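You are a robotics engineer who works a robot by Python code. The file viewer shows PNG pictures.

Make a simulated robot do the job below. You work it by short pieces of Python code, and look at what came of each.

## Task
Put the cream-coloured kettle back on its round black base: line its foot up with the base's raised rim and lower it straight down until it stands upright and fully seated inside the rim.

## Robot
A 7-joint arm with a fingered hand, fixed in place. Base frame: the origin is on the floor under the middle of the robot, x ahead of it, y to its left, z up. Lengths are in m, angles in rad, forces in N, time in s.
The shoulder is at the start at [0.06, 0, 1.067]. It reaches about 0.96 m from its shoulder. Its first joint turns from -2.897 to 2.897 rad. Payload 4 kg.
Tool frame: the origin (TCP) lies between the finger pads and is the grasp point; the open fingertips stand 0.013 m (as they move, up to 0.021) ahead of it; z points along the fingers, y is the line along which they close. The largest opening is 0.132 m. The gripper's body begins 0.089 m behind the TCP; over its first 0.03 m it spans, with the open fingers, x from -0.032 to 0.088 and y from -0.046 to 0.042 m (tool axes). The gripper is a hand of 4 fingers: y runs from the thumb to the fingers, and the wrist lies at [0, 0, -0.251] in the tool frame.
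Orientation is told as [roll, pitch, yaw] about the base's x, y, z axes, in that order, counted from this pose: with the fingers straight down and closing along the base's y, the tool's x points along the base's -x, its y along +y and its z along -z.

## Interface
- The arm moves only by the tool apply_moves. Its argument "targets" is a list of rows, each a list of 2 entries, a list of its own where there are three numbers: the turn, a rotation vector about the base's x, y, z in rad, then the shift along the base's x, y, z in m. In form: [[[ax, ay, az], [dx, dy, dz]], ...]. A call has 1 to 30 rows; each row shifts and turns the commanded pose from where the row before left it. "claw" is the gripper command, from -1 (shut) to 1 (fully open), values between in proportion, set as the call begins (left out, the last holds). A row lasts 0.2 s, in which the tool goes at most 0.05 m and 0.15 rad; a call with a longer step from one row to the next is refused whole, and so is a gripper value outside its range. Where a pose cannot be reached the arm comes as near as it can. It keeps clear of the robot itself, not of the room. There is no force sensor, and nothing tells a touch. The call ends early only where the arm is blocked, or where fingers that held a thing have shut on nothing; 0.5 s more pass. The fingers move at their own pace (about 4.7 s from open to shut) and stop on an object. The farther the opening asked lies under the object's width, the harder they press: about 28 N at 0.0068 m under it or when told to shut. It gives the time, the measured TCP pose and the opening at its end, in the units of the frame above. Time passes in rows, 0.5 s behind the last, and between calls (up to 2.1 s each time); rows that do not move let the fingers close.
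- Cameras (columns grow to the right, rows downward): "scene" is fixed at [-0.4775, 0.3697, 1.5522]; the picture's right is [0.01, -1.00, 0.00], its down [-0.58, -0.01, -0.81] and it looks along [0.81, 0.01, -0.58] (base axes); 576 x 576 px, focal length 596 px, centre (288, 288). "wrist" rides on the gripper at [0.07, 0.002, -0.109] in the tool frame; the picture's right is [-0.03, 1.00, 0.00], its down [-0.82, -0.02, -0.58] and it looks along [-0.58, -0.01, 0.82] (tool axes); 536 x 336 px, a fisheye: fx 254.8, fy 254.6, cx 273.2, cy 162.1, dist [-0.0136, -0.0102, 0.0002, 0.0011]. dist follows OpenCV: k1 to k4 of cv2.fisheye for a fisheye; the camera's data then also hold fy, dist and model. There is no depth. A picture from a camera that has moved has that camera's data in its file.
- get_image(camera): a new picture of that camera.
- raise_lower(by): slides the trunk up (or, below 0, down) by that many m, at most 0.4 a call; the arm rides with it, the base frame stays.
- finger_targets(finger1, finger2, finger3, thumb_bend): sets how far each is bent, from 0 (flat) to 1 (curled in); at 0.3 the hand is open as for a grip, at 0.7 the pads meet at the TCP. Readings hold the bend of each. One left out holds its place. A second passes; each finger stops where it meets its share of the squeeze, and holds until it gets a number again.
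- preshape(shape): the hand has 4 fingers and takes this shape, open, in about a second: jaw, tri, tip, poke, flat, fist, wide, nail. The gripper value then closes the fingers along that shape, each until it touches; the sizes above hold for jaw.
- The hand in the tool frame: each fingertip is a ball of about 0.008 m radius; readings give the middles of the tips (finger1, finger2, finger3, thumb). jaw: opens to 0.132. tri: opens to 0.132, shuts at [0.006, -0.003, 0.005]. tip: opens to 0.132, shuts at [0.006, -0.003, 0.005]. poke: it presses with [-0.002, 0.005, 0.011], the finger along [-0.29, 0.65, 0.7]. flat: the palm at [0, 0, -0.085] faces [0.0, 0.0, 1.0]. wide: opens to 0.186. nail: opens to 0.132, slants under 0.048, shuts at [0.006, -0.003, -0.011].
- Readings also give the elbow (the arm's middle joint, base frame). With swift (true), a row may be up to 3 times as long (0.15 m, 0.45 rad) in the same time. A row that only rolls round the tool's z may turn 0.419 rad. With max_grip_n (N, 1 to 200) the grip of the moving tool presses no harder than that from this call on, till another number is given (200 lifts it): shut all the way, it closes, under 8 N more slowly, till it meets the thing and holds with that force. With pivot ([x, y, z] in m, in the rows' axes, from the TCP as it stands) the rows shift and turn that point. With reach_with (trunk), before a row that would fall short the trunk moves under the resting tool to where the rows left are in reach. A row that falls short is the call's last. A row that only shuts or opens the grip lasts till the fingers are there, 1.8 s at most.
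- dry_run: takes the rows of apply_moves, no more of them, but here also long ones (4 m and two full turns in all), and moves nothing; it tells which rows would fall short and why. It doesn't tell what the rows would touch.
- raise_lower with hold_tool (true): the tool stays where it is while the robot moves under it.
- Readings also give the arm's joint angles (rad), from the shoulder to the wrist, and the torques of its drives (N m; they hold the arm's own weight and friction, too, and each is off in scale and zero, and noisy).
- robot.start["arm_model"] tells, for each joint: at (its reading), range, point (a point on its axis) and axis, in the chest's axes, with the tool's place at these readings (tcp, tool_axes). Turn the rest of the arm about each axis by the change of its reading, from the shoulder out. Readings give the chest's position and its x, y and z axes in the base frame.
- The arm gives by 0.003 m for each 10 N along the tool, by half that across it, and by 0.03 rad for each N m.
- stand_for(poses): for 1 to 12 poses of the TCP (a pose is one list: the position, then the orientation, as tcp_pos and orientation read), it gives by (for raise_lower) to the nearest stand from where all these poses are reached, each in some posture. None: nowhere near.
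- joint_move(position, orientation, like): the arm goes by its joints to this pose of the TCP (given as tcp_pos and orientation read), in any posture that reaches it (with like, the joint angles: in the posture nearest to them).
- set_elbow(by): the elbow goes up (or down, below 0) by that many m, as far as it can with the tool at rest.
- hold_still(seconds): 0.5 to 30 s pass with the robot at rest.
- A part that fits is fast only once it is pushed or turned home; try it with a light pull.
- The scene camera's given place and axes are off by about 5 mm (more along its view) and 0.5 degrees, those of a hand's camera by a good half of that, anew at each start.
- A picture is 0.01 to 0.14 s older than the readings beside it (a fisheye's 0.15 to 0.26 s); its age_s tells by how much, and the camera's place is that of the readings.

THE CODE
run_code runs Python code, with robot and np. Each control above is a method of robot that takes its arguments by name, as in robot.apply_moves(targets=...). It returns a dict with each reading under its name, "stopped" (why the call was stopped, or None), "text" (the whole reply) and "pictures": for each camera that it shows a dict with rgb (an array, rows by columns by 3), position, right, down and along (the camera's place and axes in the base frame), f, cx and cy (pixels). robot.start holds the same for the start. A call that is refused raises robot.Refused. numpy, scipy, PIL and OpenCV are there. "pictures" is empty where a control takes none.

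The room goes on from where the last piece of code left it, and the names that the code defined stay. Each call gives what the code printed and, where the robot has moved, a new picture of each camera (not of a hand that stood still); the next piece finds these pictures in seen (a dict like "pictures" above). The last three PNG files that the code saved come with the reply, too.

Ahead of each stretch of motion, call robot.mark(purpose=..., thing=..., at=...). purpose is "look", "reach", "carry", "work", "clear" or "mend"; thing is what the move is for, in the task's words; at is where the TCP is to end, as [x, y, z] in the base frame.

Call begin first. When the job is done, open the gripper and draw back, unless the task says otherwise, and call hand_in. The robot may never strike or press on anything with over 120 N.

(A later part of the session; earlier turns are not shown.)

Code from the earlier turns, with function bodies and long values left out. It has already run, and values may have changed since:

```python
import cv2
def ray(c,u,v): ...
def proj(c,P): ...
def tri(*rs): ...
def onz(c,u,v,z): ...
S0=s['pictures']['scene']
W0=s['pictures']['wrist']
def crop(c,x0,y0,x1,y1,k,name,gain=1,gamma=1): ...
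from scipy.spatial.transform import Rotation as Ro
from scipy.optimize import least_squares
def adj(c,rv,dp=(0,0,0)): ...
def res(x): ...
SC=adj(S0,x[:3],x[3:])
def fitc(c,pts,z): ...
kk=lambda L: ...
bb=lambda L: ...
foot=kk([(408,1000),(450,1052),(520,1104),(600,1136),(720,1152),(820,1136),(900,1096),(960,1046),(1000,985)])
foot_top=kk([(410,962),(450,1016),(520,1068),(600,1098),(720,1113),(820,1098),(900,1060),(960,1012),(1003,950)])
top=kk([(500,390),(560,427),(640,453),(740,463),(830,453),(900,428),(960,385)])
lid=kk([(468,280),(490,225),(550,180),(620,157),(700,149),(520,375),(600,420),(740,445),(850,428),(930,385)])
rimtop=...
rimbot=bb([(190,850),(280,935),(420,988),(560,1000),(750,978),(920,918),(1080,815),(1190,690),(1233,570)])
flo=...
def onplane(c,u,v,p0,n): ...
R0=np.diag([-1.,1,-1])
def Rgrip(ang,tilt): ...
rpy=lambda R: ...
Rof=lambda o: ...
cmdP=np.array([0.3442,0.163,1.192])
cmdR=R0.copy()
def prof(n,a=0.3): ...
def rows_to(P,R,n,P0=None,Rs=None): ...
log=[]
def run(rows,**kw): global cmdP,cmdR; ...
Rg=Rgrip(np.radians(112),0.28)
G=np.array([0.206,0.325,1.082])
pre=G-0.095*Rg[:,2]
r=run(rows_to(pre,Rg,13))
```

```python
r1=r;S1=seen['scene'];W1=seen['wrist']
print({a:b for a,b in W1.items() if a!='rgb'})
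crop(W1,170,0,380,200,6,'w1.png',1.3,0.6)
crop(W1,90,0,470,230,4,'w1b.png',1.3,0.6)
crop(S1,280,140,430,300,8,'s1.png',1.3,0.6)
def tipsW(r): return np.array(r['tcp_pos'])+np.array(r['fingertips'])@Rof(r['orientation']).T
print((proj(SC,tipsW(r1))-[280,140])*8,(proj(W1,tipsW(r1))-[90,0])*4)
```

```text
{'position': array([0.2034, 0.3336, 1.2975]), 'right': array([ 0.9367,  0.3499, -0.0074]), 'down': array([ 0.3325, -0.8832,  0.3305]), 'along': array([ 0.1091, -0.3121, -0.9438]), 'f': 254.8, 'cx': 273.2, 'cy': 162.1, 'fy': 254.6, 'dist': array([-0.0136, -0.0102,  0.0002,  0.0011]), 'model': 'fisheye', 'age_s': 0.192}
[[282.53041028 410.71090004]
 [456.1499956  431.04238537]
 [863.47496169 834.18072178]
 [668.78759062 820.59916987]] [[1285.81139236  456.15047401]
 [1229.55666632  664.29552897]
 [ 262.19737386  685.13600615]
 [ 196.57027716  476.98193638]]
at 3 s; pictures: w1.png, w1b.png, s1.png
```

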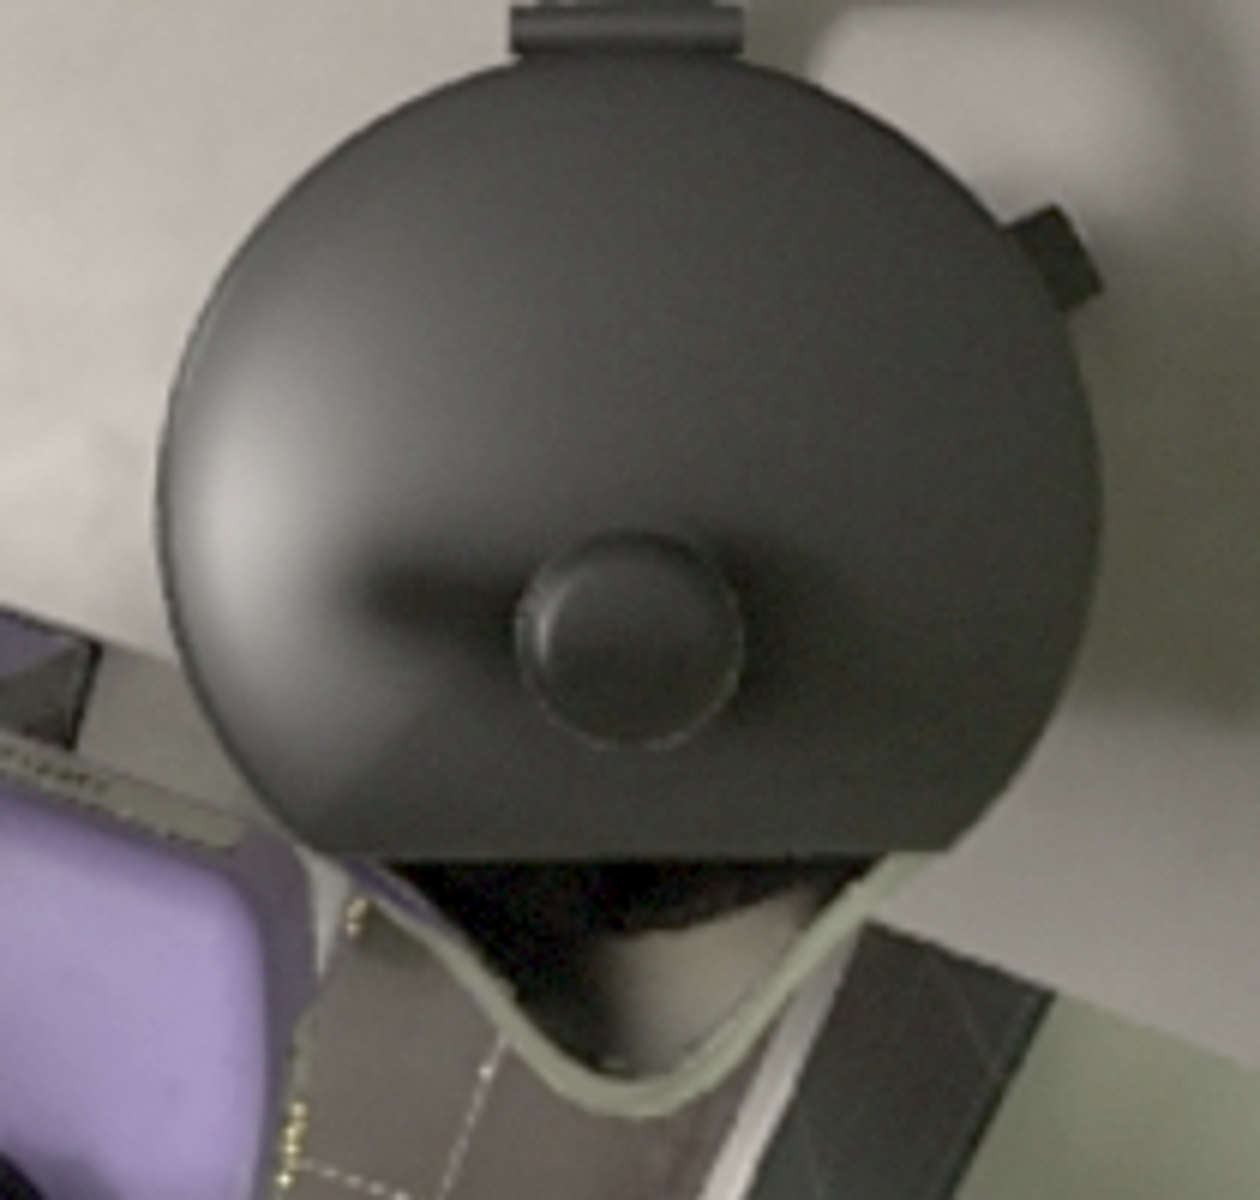

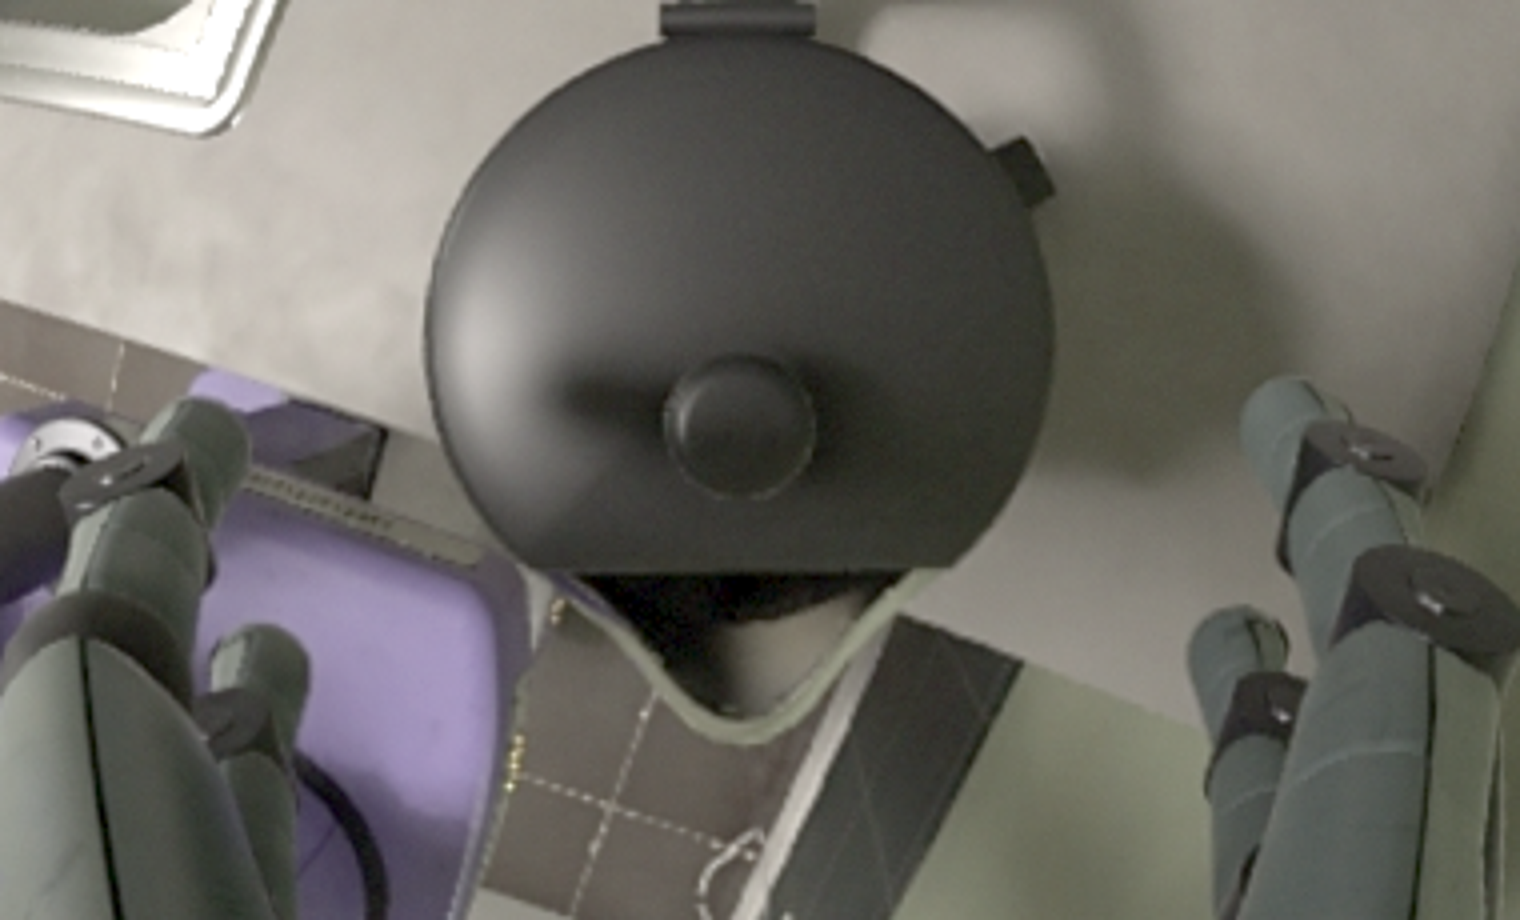

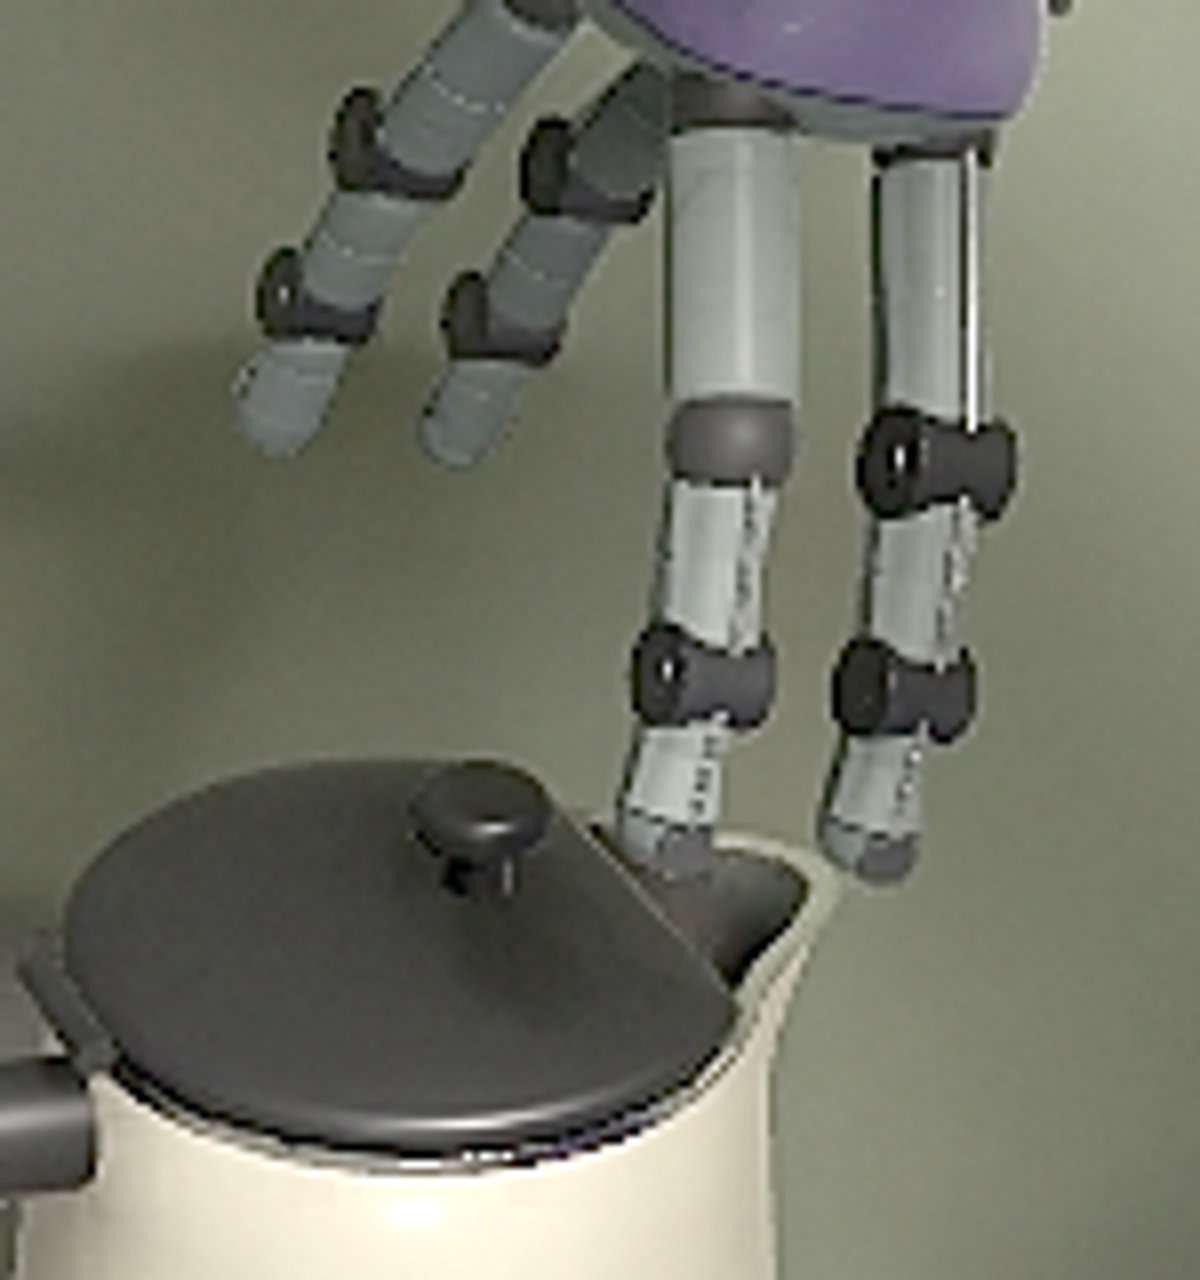

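```python
ww=lambda L:[(170+u/6,v/6) for u,v in L]
lidw=ww([(156,500),(175,380),(230,255),(320,155),(420,92),(500,62),(760,64),(860,105),(950,175),(1000,232),(1080,360),(1104,500),(1090,630),(1040,745),(960,840),(290,840),(215,745),(170,630)])
for z in(1.10,1.105,1.11):
    print(z,fitc(W1,lidw,z),fitc(SC,top,z-0.003),fitc(SC,lid,z+0.003))
print('knob',tri(ray(W1,*ww([(630,640)])[0]),ray(SC,*kk([(781,188)])[0])))
print('spout',tri(ray(W1,*ww([(635,1100)])[0]),ray(SC,*kk([(1036,236)])[0])))
print('hingeA',tri(ray(W1,*ww([(745,30)])[0]),ray(SC,*kk([(445,305)])[0])))
print('hingeB',tri(ray(W1,*ww([(510,30)])[0]),ray(SC,*kk([(490,374)])[0])))
print('sw1',tri(ray(W1,*ww([(1104,290)])[0]),ray(SC,*kk([(358,654)])[0]),ray(W0,1300/3,98/3)))
print('sw2',tri(ray(W1,*ww([(1055,203)])[0]),ray(SC,*kk([(300,696)])[0]),ray(W0,1322/3,72/3)))
a=onz(W1,*ww([(310,856)])[0],1.108);b=onz(W1,*ww([(950,850)])[0],1.108);print(np.degrees(np.arctan2(*(b-a)[1::-1])))
```

```text
1.1 (array([0.20556495, 0.32670002, 0.06258133]), np.float64(0.0007913889173992578)) (array([0.2149216 , 0.32442454, 0.06029051]), np.float64(0.00022760934270187744)) (array([0.21630269, 0.3230263 , 0.0612741 ]), np.float64(0.0023659346566864484))
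1.105 (array([0.20551014, 0.3268747 , 0.06099699]), np.float64(0.0007713537549498758)) (array([0.20729261, 0.32495201, 0.05962679]), np.float64(0.0002251036429760378)) (array([0.20855617, 0.32357643, 0.06059052]), np.float64(0.0023395399310608134))
1.11 (array([0.20545533, 0.32704939, 0.05941265]), np.float64(0.0007513185925461241)) (array([0.19966363, 0.32547948, 0.05896306]), np.float64(0.00022259794335121458)) (array([0.20080965, 0.32412656, 0.05990694]), np.float64(0.0023131452057691404))
knob (array([0.21021682, 0.31375736, 1.13279369]), [0.001363338822904257, 0.001363338822904188])
spout (array([0.23451641, 0.25143294, 1.10448264]), [0.0015092150805032102, 0.0015092150805031414])
hingeA (array([0.196922  , 0.38872649, 1.11055354]), [0.0010697028996895408, 0.0010697028996895794])
hingeB (array([0.17033011, 0.37870689, 1.10990955]), [0.0013440905776381273, 0.0013440905776380516])
sw1 (array([0.29082193, 0.41582062, 0.93557819]), [0.0022361663246580846, 0.0015443634147553826, 0.001520932085064206])
sw2 (array([0.27277185, 0.43073277, 0.93468816]), [0.0018741871857560104, 0.0010213383051718926, 0.001199639968046485])
21.174366089281527
at 3 s; pictures: none, as the robot has not moved
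```

```python
G=np.array([0.2056,0.3262,1.083]);Rg=Rgrip(np.radians(111.3),0.28)
robot.mark(purpose='reach',thing='cream-coloured kettle',at=G.tolist())
r2=run(rows_to(G,Rg,7))
S2=r2['pictures']['scene'];W2=r2['pictures']['wrist']
crop(S2,250,180,410,340,8,'s2.png',1.2,0.6)
crop(W2,70,0,490,300,3,'w2.png',1.3,0.6)
```

```text
t: 5.0
tcp_pos: [0.2045, 0.3264, 1.0821]
orientation: [-0.003, 0.279, -1.197]
finger_gap: 0.132
shape: jaw
bend: [0.3, 0.3, 0.3, 0.3]
fingertips: [[0.0174, 0.0746, 0.0047], [-0.0181, 0.0747, 0.0053], [-0.0178, -0.0739, 0.0046], [0.018, -0.0738, 0.0043]]
joint angles: [-0.614, -0.108, 0.351, 2.136, 0.326, 0.974, 0.426]
joint torques: [0.56, -5.2, -1.05, -8.1, 0.34, -0.08, -0.12]
elbow: [0.0479, 0.009, 1.4392]
joints allow a turn about the tool's z of: [2.618, -3.491]
trunk travel left (down, up): [-0.512, 0.078]
chest position: [0.0008, 0.001, 1.0661]
chest axes: [[1.0, 0.0, -0.0001], [0.0, 1.0, -0.0001], [0.0001, 0.0001, 1.0]]
cmd [0.2056 0.3262 1.083 ] [ 0.     0.28  -1.199]
Traceback (most recent call last):
  File "code10", line 5, in <module>
    S2=r2['pictures']['scene'];W2=r2['pictures']['wrist']
       ~~~~~~~~~~~~~~^^^^^^^^^
KeyError: 'scene'
at 5 s; pictures: scene, wrist
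```

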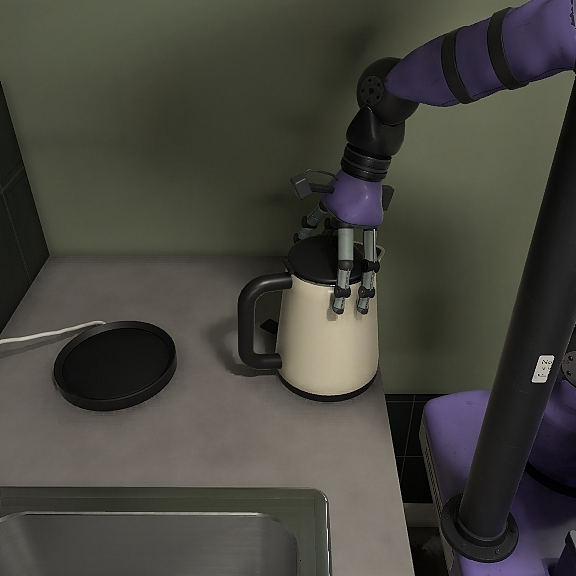

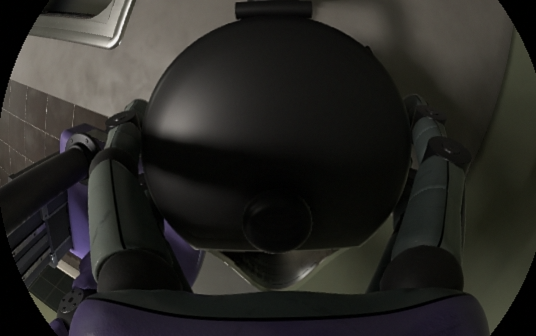

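```python
S2=seen['scene'];W2=seen['wrist']
crop(S2,250,180,410,340,8,'s2.png',1.2,0.6)
crop(W2,70,0,490,300,3,'w2.png',1.3,0.6)
def shift(A,B,box,pad=12,off=(0,0)):
    x0,y0,x1,y1=box;g=lambda a:cv2.cvtColor(a,cv2.COLOR_RGB2GRAY).astype(np.float32)
    T=g(A['rgb'])[y0:y1,x0:x1];I=g(B['rgb'])[max(0,y0+off[1]-pad):y1+off[1]+pad,x0+off[0]-pad:x1+off[0]+pad]
    m=cv2.matchTemplate(I,T,cv2.TM_CCOEFF_NORMED);j,i=np.unravel_index(m.argmax(),m.shape)
    f=lambda a,b,c:0.5*(a-c)/(a-2*b+c)
    di=f(*m[j,i-1:i+2]) if 0<i<m.shape[1]-1 else 0;dj=f(*m[j-1:j+2,i]) if 0<j<m.shape[0]-1 else 0
    return round(float(i+di-pad+off[0]),2),round(float(j+dj+max(0,y0+off[1]-pad)-y0),2),round(float(m.max()),3)
print(shift(S0,S2,(275,370,380,406)),shift(S0,S2,(233,268,290,372)))
```

```text
(0.0, -0.01, 1.0) (0.01, 0.0, 0.988)
at 5 s; pictures: s2.png, w2.png
```

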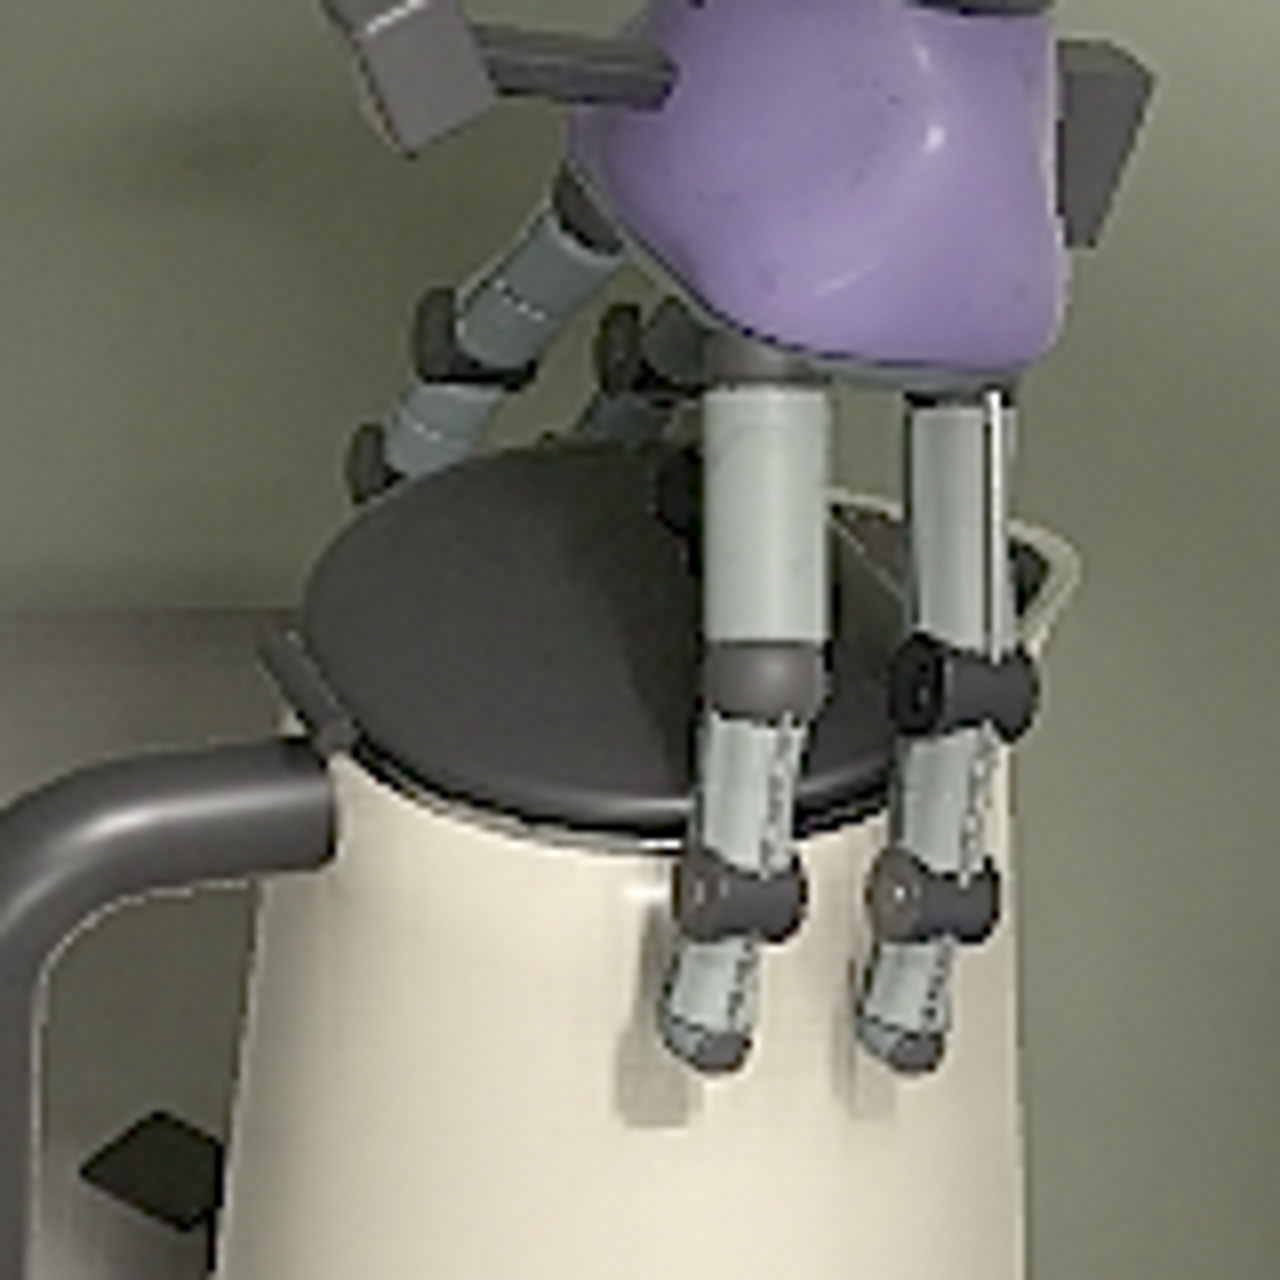

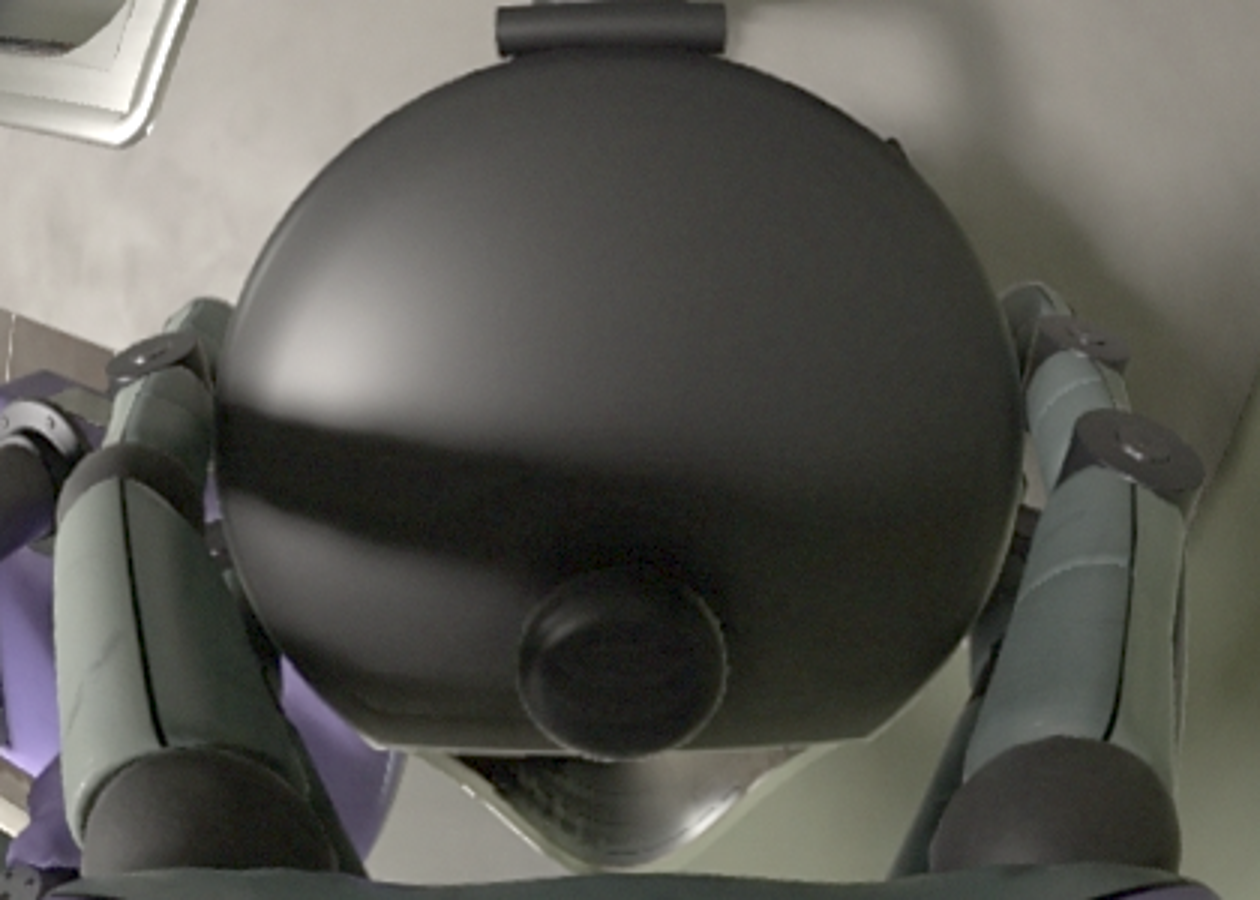

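```python
Z=[[0,0,0],[0,0,0]]
r3=run([Z],claw=-1)
```

```text
t: 6.7
tcp_pos: [0.204, 0.3254, 1.0829]
orientation: [0.003, 0.277, -1.194]
finger_gap: 0.113
shape: jaw
bend: [0.38, 0.35, 0.35, 0.36]
fingertips: [[0.0173, 0.0611, 0.0063], [-0.0178, 0.0649, 0.0061], [-0.0182, -0.065, 0.0056], [0.0189, -0.0608, 0.0059]]
joint angles: [-0.616, -0.11, 0.351, 2.138, 0.325, 0.972, 0.426]
joint torques: [1.03, -5.3, -1.35, -8.58, -0.28, -0.53, 0.02]
elbow: [0.0471, 0.0065, 1.4387]
joints allow a turn about the tool's z of: [2.618, -3.491]
trunk travel left (down, up): [-0.512, 0.078]
chest position: [0.0005, 0.001, 1.0661]
chest axes: [[1.0, 0.0, 0.0002], [0.0, 1.0, -0.0001], [-0.0002, 0.0001, 1.0]]
cmd [0.2056 0.3262 1.083 ] [ 0.     0.28  -1.199]
at 7 s; pictures: scene, wrist
```

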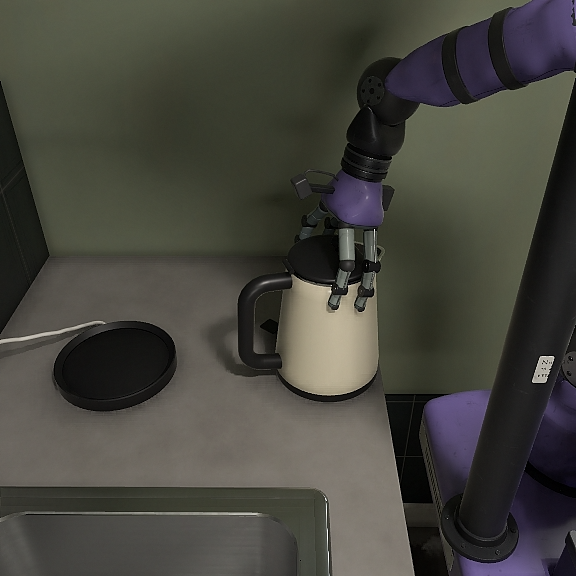

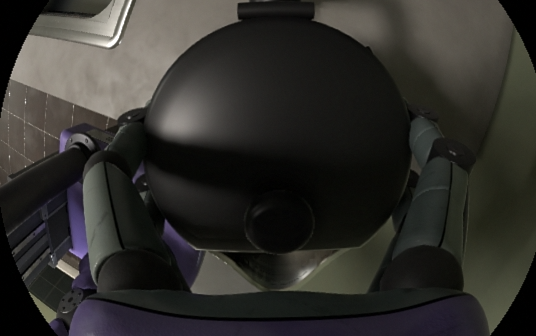

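```python
S3=seen['scene'];W3=seen['wrist']
print(shift(S0,S3,(275,370,380,406)),shift(S0,S3,(233,268,290,372)))
robot.mark(purpose='carry',thing='cream-coloured kettle',at=[0.198,0.649,1.095])
r4=run(rows_to(cmdP+[0,0,0.014],cmdR,4))
```

```text
(-0.01, -0.01, 0.999) (0.01, 0.0, 0.988)
t: 8.0
tcp_pos: [0.2054, 0.3253, 1.0977]
orientation: [-0.002, 0.275, -1.197]
finger_gap: 0.1129
shape: jaw
bend: [0.38, 0.35, 0.35, 0.37]
fingertips: [[0.0173, 0.0611, 0.0063], [-0.0178, 0.0649, 0.0061], [-0.0182, -0.065, 0.0056], [0.0189, -0.0608, 0.0059]]
joint angles: [-0.611, -0.122, 0.349, 2.101, 0.318, 1.025, 0.44]
joint torques: [-0.04, -8.7, -1.25, -14.79, 1.55, -0.69, -0.13]
elbow: [0.0419, 0.0018, 1.4386]
joints allow a turn about the tool's z of: [2.618, -3.491]
trunk travel left (down, up): [-0.512, 0.078]
chest position: [0.0009, 0.0013, 1.0661]
chest axes: [[1.0, 0.0, -0.0002], [0.0, 1.0, -0.0004], [0.0002, 0.0004, 1.0]]
cmd [0.2056 0.3262 1.097 ] [ 0.     0.28  -1.199]
at 8 s; pictures: scene, wrist
```

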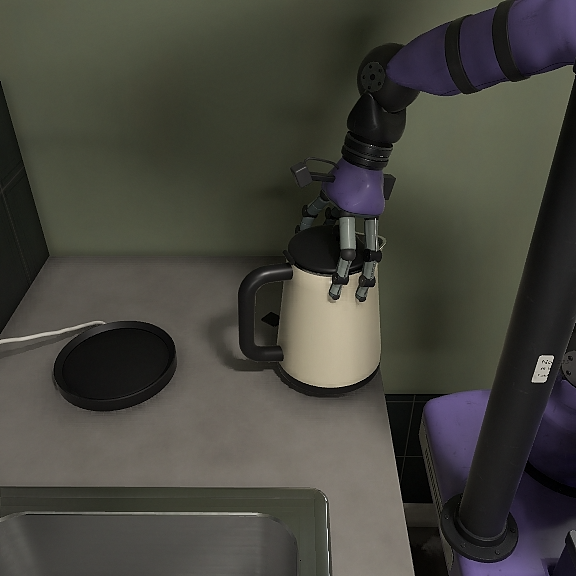

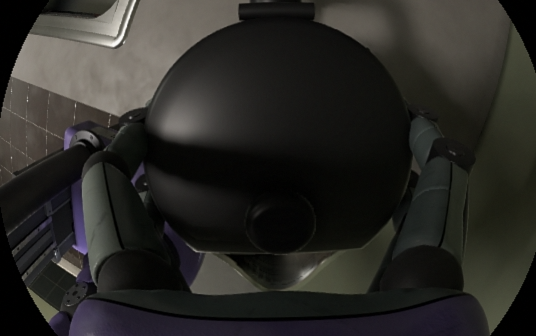

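```python
S4=seen['scene'];W4=seen['wrist']
print('foot',shift(S0,S4,(285,370,375,398)),'handle',shift(S0,S4,(233,268,290,300)))
d=np.array(r4['tcp_pos'])-r3['tcp_pos']
for P in([0.128,0.325,0.925],[0.17,0.41,1.09]): print(proj(SC,P+d)-proj(SC,P))
print('wrist hinge',shift(W3,W4,(225,6,330,40),pad=5),'knob',shift(W3,W4,(240,185,320,255),pad=5))
# counter height from the kettle's known axis
for z in(0.911,0.912,0.913,0.914): print(z,fitc(SC,foot,z)[0],fitc(SC,rimbot,z)[0])
for z in(0.923,0.925,0.927,0.931,0.933): print(z,fitc(SC,foot_top,z)[0],fitc(SC,flo,z)[0],fitc(SC,rimtop,z)[0])
print(robot.dry_run(targets=[[[0,0,0],[0,0,0.03]],[[0,0,0],[-0.008,0.323,0]],[[0,0,0],[0,0,-0.035]]])['text'])
```

```text
foot (1.86, -7.73, 0.961) handle (0.31, -8.98, 0.872)
[[ 0.381913   -8.05700263]]
[[-0.16897046 -9.73840024]]
wrist hinge (1.11, 0.66, 0.986) knob (0.75, 1.05, 0.918)
0.911 [0.20762047 0.32479407 0.07875374] [0.1996094  0.64886805 0.09145518]
0.912 [0.20654939 0.32486833 0.07863072] [0.19855083 0.6484361  0.09131232]
0.913 [0.2054783 0.3249426 0.0785077] [0.19749226 0.64800414 0.09116946]
0.914 [0.20440722 0.32501687 0.07838468] [0.19643369 0.64757219 0.0910266 ]
0.923 [0.20838326 0.32476768 0.07854583] [0.19920958 0.64795006 0.08015218] [0.20813548 0.65183085 0.09100445]
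0.925 [0.20619774 0.32491914 0.07829575] [0.19705327 0.64707257 0.07989699] [0.20595075 0.65094101 0.09071471]
0.927 [0.20401222 0.32507059 0.07804568] [0.19489696 0.64619508 0.07964181] [0.20376603 0.65005116 0.09042497]
0.931 [0.19964119 0.3253735  0.07754554] [0.19058434 0.6444401  0.07913143] [0.19939657 0.64827147 0.08984549]
0.933 [0.19745567 0.32552496 0.07729546] [0.18842803 0.64356262 0.07887625] [0.19721184 0.64738163 0.08955576]
every row is in reach
fingertips at the last pose, as now bent (base frame): [[0.247, 0.688, 1.091], [0.263, 0.658, 1.081], [0.142, 0.61, 1.081], [0.133, 0.645, 1.091]]
at 8 s; pictures: scene, wrist
```

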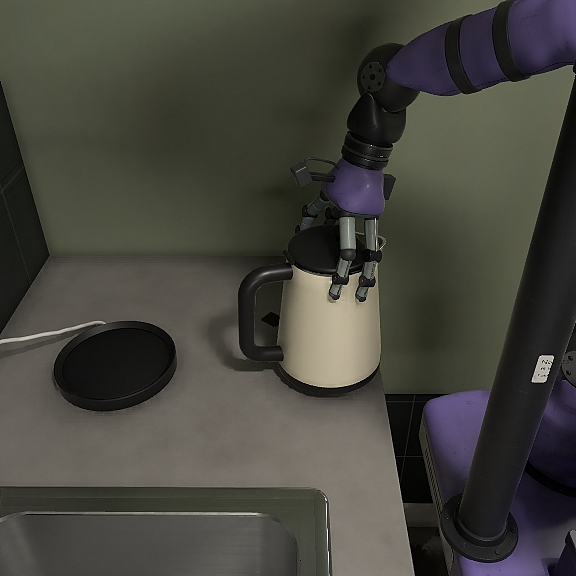

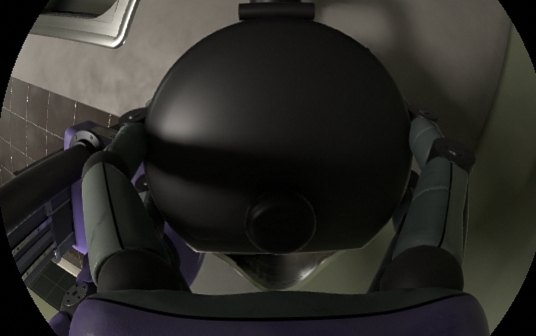

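```python
H=np.array([0.197,0.649,1.118]);Rh=Rgrip(np.radians(111.3),0.291)
robot.mark(purpose='carry',thing='cream-coloured kettle',at=H.tolist())
n=14;rows=rows_to(H,Rh,n);dz=H[2]-cmdP[2]
for i,w in enumerate([.2,.3,.27,.16,.07]+[0]*(n-5)): rows[i][1][2]=dz*w
r5=run(rows)
```

```text
t: 11.2
tcp_pos: [0.196, 0.6495, 1.1173]
orientation: [0.003, 0.286, -1.195]
finger_gap: 0.1129
shape: jaw
bend: [0.38, 0.35, 0.35, 0.37]
fingertips: [[0.0173, 0.0611, 0.0063], [-0.0178, 0.0649, 0.0061], [-0.0182, -0.065, 0.0056], [0.0189, -0.0608, 0.0059]]
joint angles: [-1.122, 0.75, 0.424, 0.841, -0.145, 1.342, 1.045]
joint torques: [0.49, -28.51, 2.11, -15.44, 1.13, -1.44, -0.06]
elbow: [0.1685, 0.2575, 1.3147]
joints allow a turn about the tool's z of: [2.094, -4.363]
trunk travel left (down, up): [-0.512, 0.078]
chest position: [0.0013, 0.0014, 1.0677]
chest axes: [[1.0, 0.0, -0.0004], [0.0, 1.0, -0.001], [0.0004, 0.001, 1.0]]
cmd [0.197 0.649 1.118] [ 0.     0.291 -1.199]
at 11 s; pictures: scene, wrist
```

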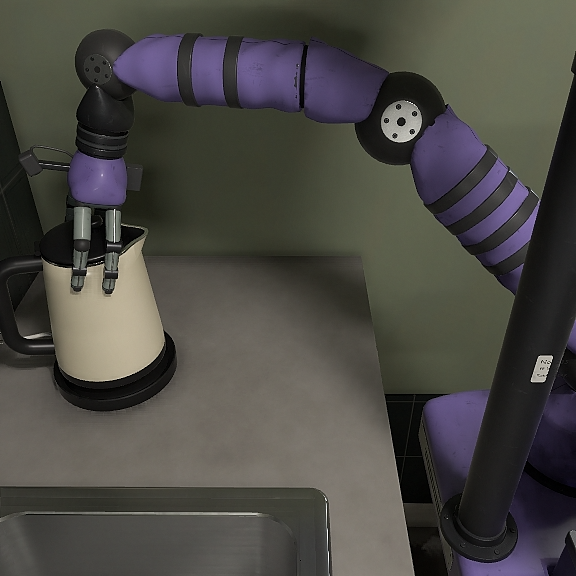

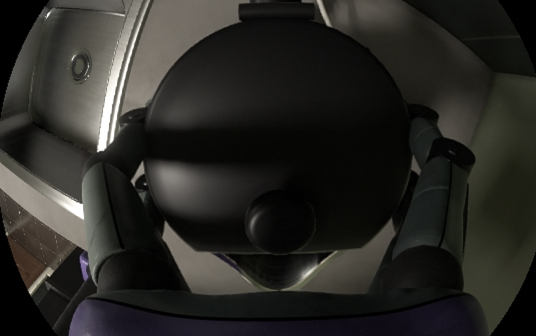

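```python
S5=seen['scene'];W5=seen['wrist']
print('wrist hinge',shift(W3,W5,(225,6,330,40),pad=5),'knob',shift(W3,W5,(240,185,320,255),pad=5))
def cream_edge(S,us,v0,v1):
    g=S['rgb'].astype(float).mean(2);out=[]
    for u in us:
        c=g[v0:v1,u];gr=c[:-1]-c[1:];j=gr.argmax()
        w=np.clip(gr[j-1:j+2],0,None);out.append((u+.5,v0+j+1+(w@[-1,0,1])/w.sum()))
    return out
def top_edge(S,us,v0,v1):
    a=S['rgb'].astype(float);g=a.mean(2);out=[]
    for u in us:
        c=g[v0:v1,u];thr=c[-1]*0.62;j=np.where(c<thr)[0].max()
        out.append((u+.5,v0+j+.5+(thr-c[j])/(c[j+1]-c[j])))
    return out
def fitr(c,pts,z,R,x0):
    P=np.array([onz(c,u,v,z) for u,v in pts])[:,:2]
    r=least_squares(lambda x:np.linalg.norm(P-x,axis=1)-R,x0,loss='soft_l1',f_scale=0.0007);return r.x.round(4),np.median(np.abs(r.fun)).round(4)
e0=cream_edge(S0,range(284,375),368,402);print(fitc(SC,e0,0.9256));Rf=fitc(SC,e0,0.9256)[0][2]
t0=top_edge(S0,[*range(297,325),*range(348,368)],262,290);print(fitc(SC,t0,1.103));Rt=0.0595;print(fitr(SC,t0,1.103,Rt,[.2,.32]))
lift=1.1173-1.0829-0.0007
e5=cream_edge(S5,range(60,162),335,390);print(fitc(SC,e5,0.9256+lift),fitr(SC,e5,0.9256+lift,Rf,[.2,.65]))
t5=top_edge(S5,[*range(47,70),*range(90,102)],250,275);print(fitr(SC,t5,1.103+lift,Rt,[.2,.65]))
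from PIL import ImageDraw
def overlay(S,box,k,circles,name):
    im=crop(S,*box,k,name,1.4,0.55);D=ImageDraw.Draw(im);th=np.linspace(0,2*np.pi,73)
    for (x,y,z,R,col) in circles:
        for u,v in (proj(SC,np.c_[x+R*np.cos(th),y+R*np.sin(th),0*th+z])-box[:2])*k: D.ellipse([u-2,v-2,u+2,v+2],fill=col)
    im.save(name)
B=(0.1975,0.648)
overlay(S5,(0,210,200,420),6,[(*B,0.913+lift,0.0785,'red'),(*B,0.9256+lift,Rf,'red'),(*B,1.103+lift,Rt,'red'),(*B,0.9325,0.0897,'cyan')],'o5.png')
print((proj(SC,tipsW(r5))-[0,210])*6)
```

```text
wrist hinge (0.84, 0.77, 0.876) knob (1.97, 0.17, 0.479)
(array([0.2063007 , 0.3242081 , 0.07970266]), np.float64(0.0005797333985442521))
(array([0.20756758, 0.32440743, 0.06065202]), np.float64(0.0009166385926019233))
(array([0.2062, 0.3244]), np.float64(0.0002))
(array([0.19854605, 0.6495808 , 0.08010462]), np.float64(0.003566665199816285)) (array([0.1981, 0.6494]), np.float64(0.0002))
(array([0.1978, 0.6494]), np.float64(0.0003))
[[433.57503928 166.59527723]
 [586.03751126 167.33510318]
 [657.19391559 459.03712509]
 [472.8105151  444.66365352]]
at 11 s; pictures: o5.png
```

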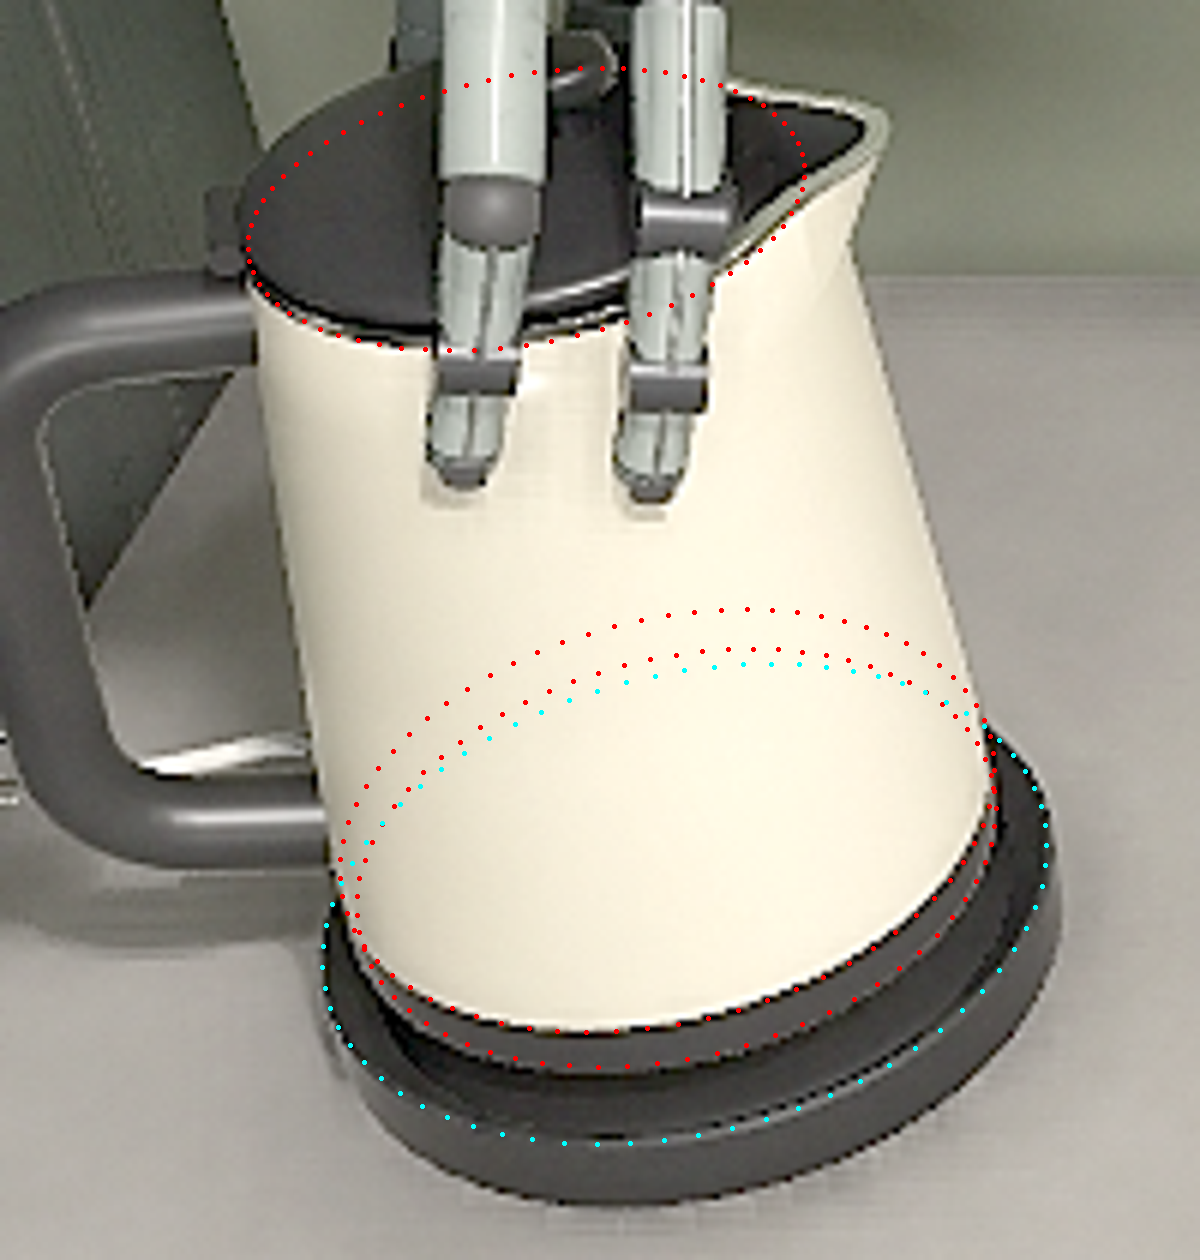

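```python
P=np.array([0.197,0.6475,1.0935])
robot.mark(purpose='carry',thing='cream-coloured kettle',at=P.tolist())
rows=rows_to(P,cmdR,7)
for i,w in enumerate([.3,.4,.3,0,0,0,0]): rows[i][1][1]=-0.0015*w
r6=run(rows)
```

```text
t: 13.1
tcp_pos: [0.1964, 0.6475, 1.0993]
orientation: [0.006, 0.289, -1.195]
finger_gap: 0.1122
shape: jaw
bend: [0.38, 0.35, 0.35, 0.37]
fingertips: [[0.0173, 0.0611, 0.0063], [-0.0178, 0.0649, 0.0061], [-0.0182, -0.065, 0.0056], [0.0189, -0.0608, 0.0059]]
joint angles: [-1.107, 0.737, 0.424, 0.927, -0.141, 1.271, 1.044]
joint torques: [0.16, -18.06, 0.51, -8.06, 0.09, 0.37, -0.07]
elbow: [0.1687, 0.2523, 1.3189]
joints allow a turn about the tool's z of: [2.094, -4.363]
trunk travel left (down, up): [-0.512, 0.078]
chest position: [0.0006, 0.0004, 1.0669]
chest axes: [[1.0, 0.0, -0.0001], [0.0, 1.0, -0.0003], [0.0001, 0.0003, 1.0]]
cmd [0.197  0.6475 1.0935] [ 0.     0.291 -1.199]
at 13 s; pictures: scene, wrist
```

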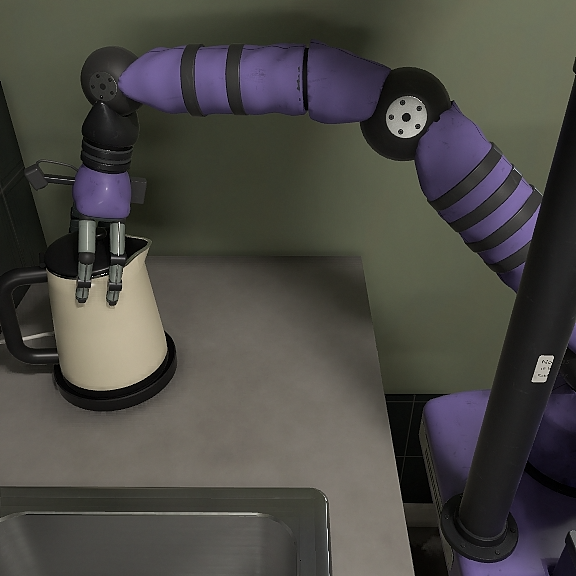

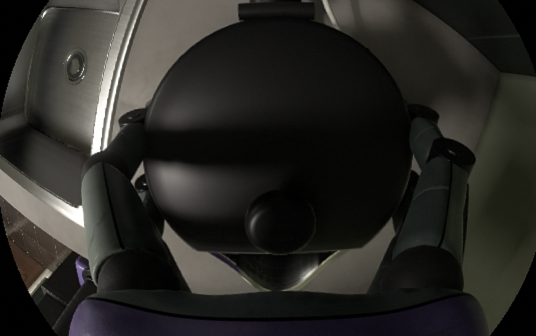

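```python
S6=seen['scene'];W6=seen['wrist']
print('wrist hinge',shift(W3,W6,(225,6,330,40),pad=5),shift(W5,W6,(225,6,330,40),pad=5),'knob',shift(W5,W6,(240,185,320,255),pad=5))
lift=1.0993-1.0829-0.0005
e6=cream_edge(S6,range(63,164),345,398);print(fitr(SC,e6,0.9256+lift,Rf,[.2,.65]))
t6=top_edge(S6,[*range(50,74),*range(95,106)],258,286);print(fitr(SC,t6,1.103+lift,Rt,[.2,.65]))
print('base moved?',shift(S0,S6,(70,402,140,416),pad=4))
SA=dict(S0);SA['rgb']=np.mean([x['rgb'] for x in(S0,S1,S2,S3,S4)],0)
crop(SA,45,310,185,420,10,'bA.png',3,0.7)
crop(S6,45,310,185,420,10,'b6.png',3,0.7)
np.set_printoptions(linewidth=200,suppress=True)
g=SA['rgb'].mean(2);g6=S6['rgb'].mean(2);g5=S5['rgb'].mean(2)
print('far',np.c_[np.arange(317,334),g[317:334,124:134].round()])
print('near',np.c_[np.arange(378,415),g[378:415,99:106].mean(1).round(),g5[378:415,96:103].mean(1).round(),g6[378:415,99:106].mean(1).round()])
print('foot0',np.c_[np.arange(392,406),S0['rgb'].mean(2)[392:406,326:334].mean(1).round()])
```

```text
wrist hinge (1.05, 0.4, 0.892) (5.0, -1.62, 0.862) knob (0.09, -0.1, 0.983)
(array([0.1981, 0.6476]), np.float64(0.0002))
(array([0.1978, 0.6477]), np.float64(0.0002))
base moved? (0.11, 0.05, 0.989)
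far [[317.  85.  85.  85.  84.  84.  84.  85.  85.  85.  84.]
 [318.  84.  84.  83.  83.  83.  84.  84.  84.  85.  84.]
 [319.  85.  86.  87.  86.  85.  86.  87.  87.  87.  87.]
 [320.  87.  88.  88.  90.  87.  88.  88.  88.  88.  87.]
 [321.  19.  18.  17.  16.  14.  15.  14.  12.  10.  11.]
 [322.  32.  30.  29.  28.  29.  27.  29.  26.  25.  27.]
 [323.  33.  32.  32.  30.  30.  29.  29.  28.  26.  26.]
 [324.  33.  32.  32.  31.  29.  28.  27.  27.  26.  25.]
 [325.  33.  32.  31.  30.  29.  28.  27.  27.  26.  25.]
 [326.  34.  34.  33.  32.  31.  30.  29.  28.  27.  25.]
 [327.  42.  34.  33.  32.  30.  31.  30.  28.  34.  32.]
 [328.   0.   0.   0.   0.   0.   0.   0.   0.   0.   0.]
 [329.  13.  17.  17.  17.  18.  19.  20.  13.  14.  15.]
 [330.  13.  13.  13.  13.  13.  13.  13.  13.  13.  13.]
 [331.  13.  14.  14.  14.  14.  14.  14.  14.  14.  14.]
 [332.  14.  14.  15.  14.  14.  14.  14.  15.  14.  14.]
 [333.  14.  14.  14.  14.  14.  14.  14.  14.  14.  14.]]
near [[378.  20. 150. 157.]
 [379.  19. 150. 156.]
 [380.  20. 165. 155.]
 [381.  20. 117. 155.]
 [382.  20.   1. 155.]
 [383.  20.  21. 155.]
 [384.  20.  23. 154.]
 [385.  20.  21. 155.]
 [386.  20.  21. 150.]
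 [387.  19.  21. 139.]
 [388.  19.  23. 132.]
 [389.  19.   1. 144.]
 [390.  20.   6. 113.]
 [391.  20.   7.   0.]
 [392.  20.   8.  14.]
 [393.  20.  12.  13.]
 [394.  19.  12.  11.]
 [395.  19.  13.  12.]
 [396.  20.  12.  10.]
 [397.  21.  14.   4.]
 [398.  22.  17.  15.]
 [399.   6.   4.   0.]
 [400.  35.  33.  36.]
 [401.  26.  26.  27.]
 [402.  21.  21.  21.]
 [403.  21.  21.  22.]
 [404.  22.  21.  21.]
 [405.  21.  20.  21.]
 [406.  21.  21.  21.]
 [407.  20.  20.  20.]
 [408.  19.  19.  19.]
 [409.  19.  19.  19.]
 [410.  11.   9.  10.]
 [411.  42.  45.  47.]
 [412.  66.  66.  77.]
 [413.  66.  64.  71.]
 [414.  77.  76.  80.]]
foot0 [[392. 154.]
 [393. 144.]
 [394. 173.]
 [395.  83.]
 [396.   5.]
 [397.  23.]
 [398.  24.]
 [399.  23.]
 [400.  21.]
 [401.  10.]
 [402.  69.]
 [403.  64.]
 [404.  78.]
 [405.  79.]]
at 13 s; pictures: bA.png, b6.png
```

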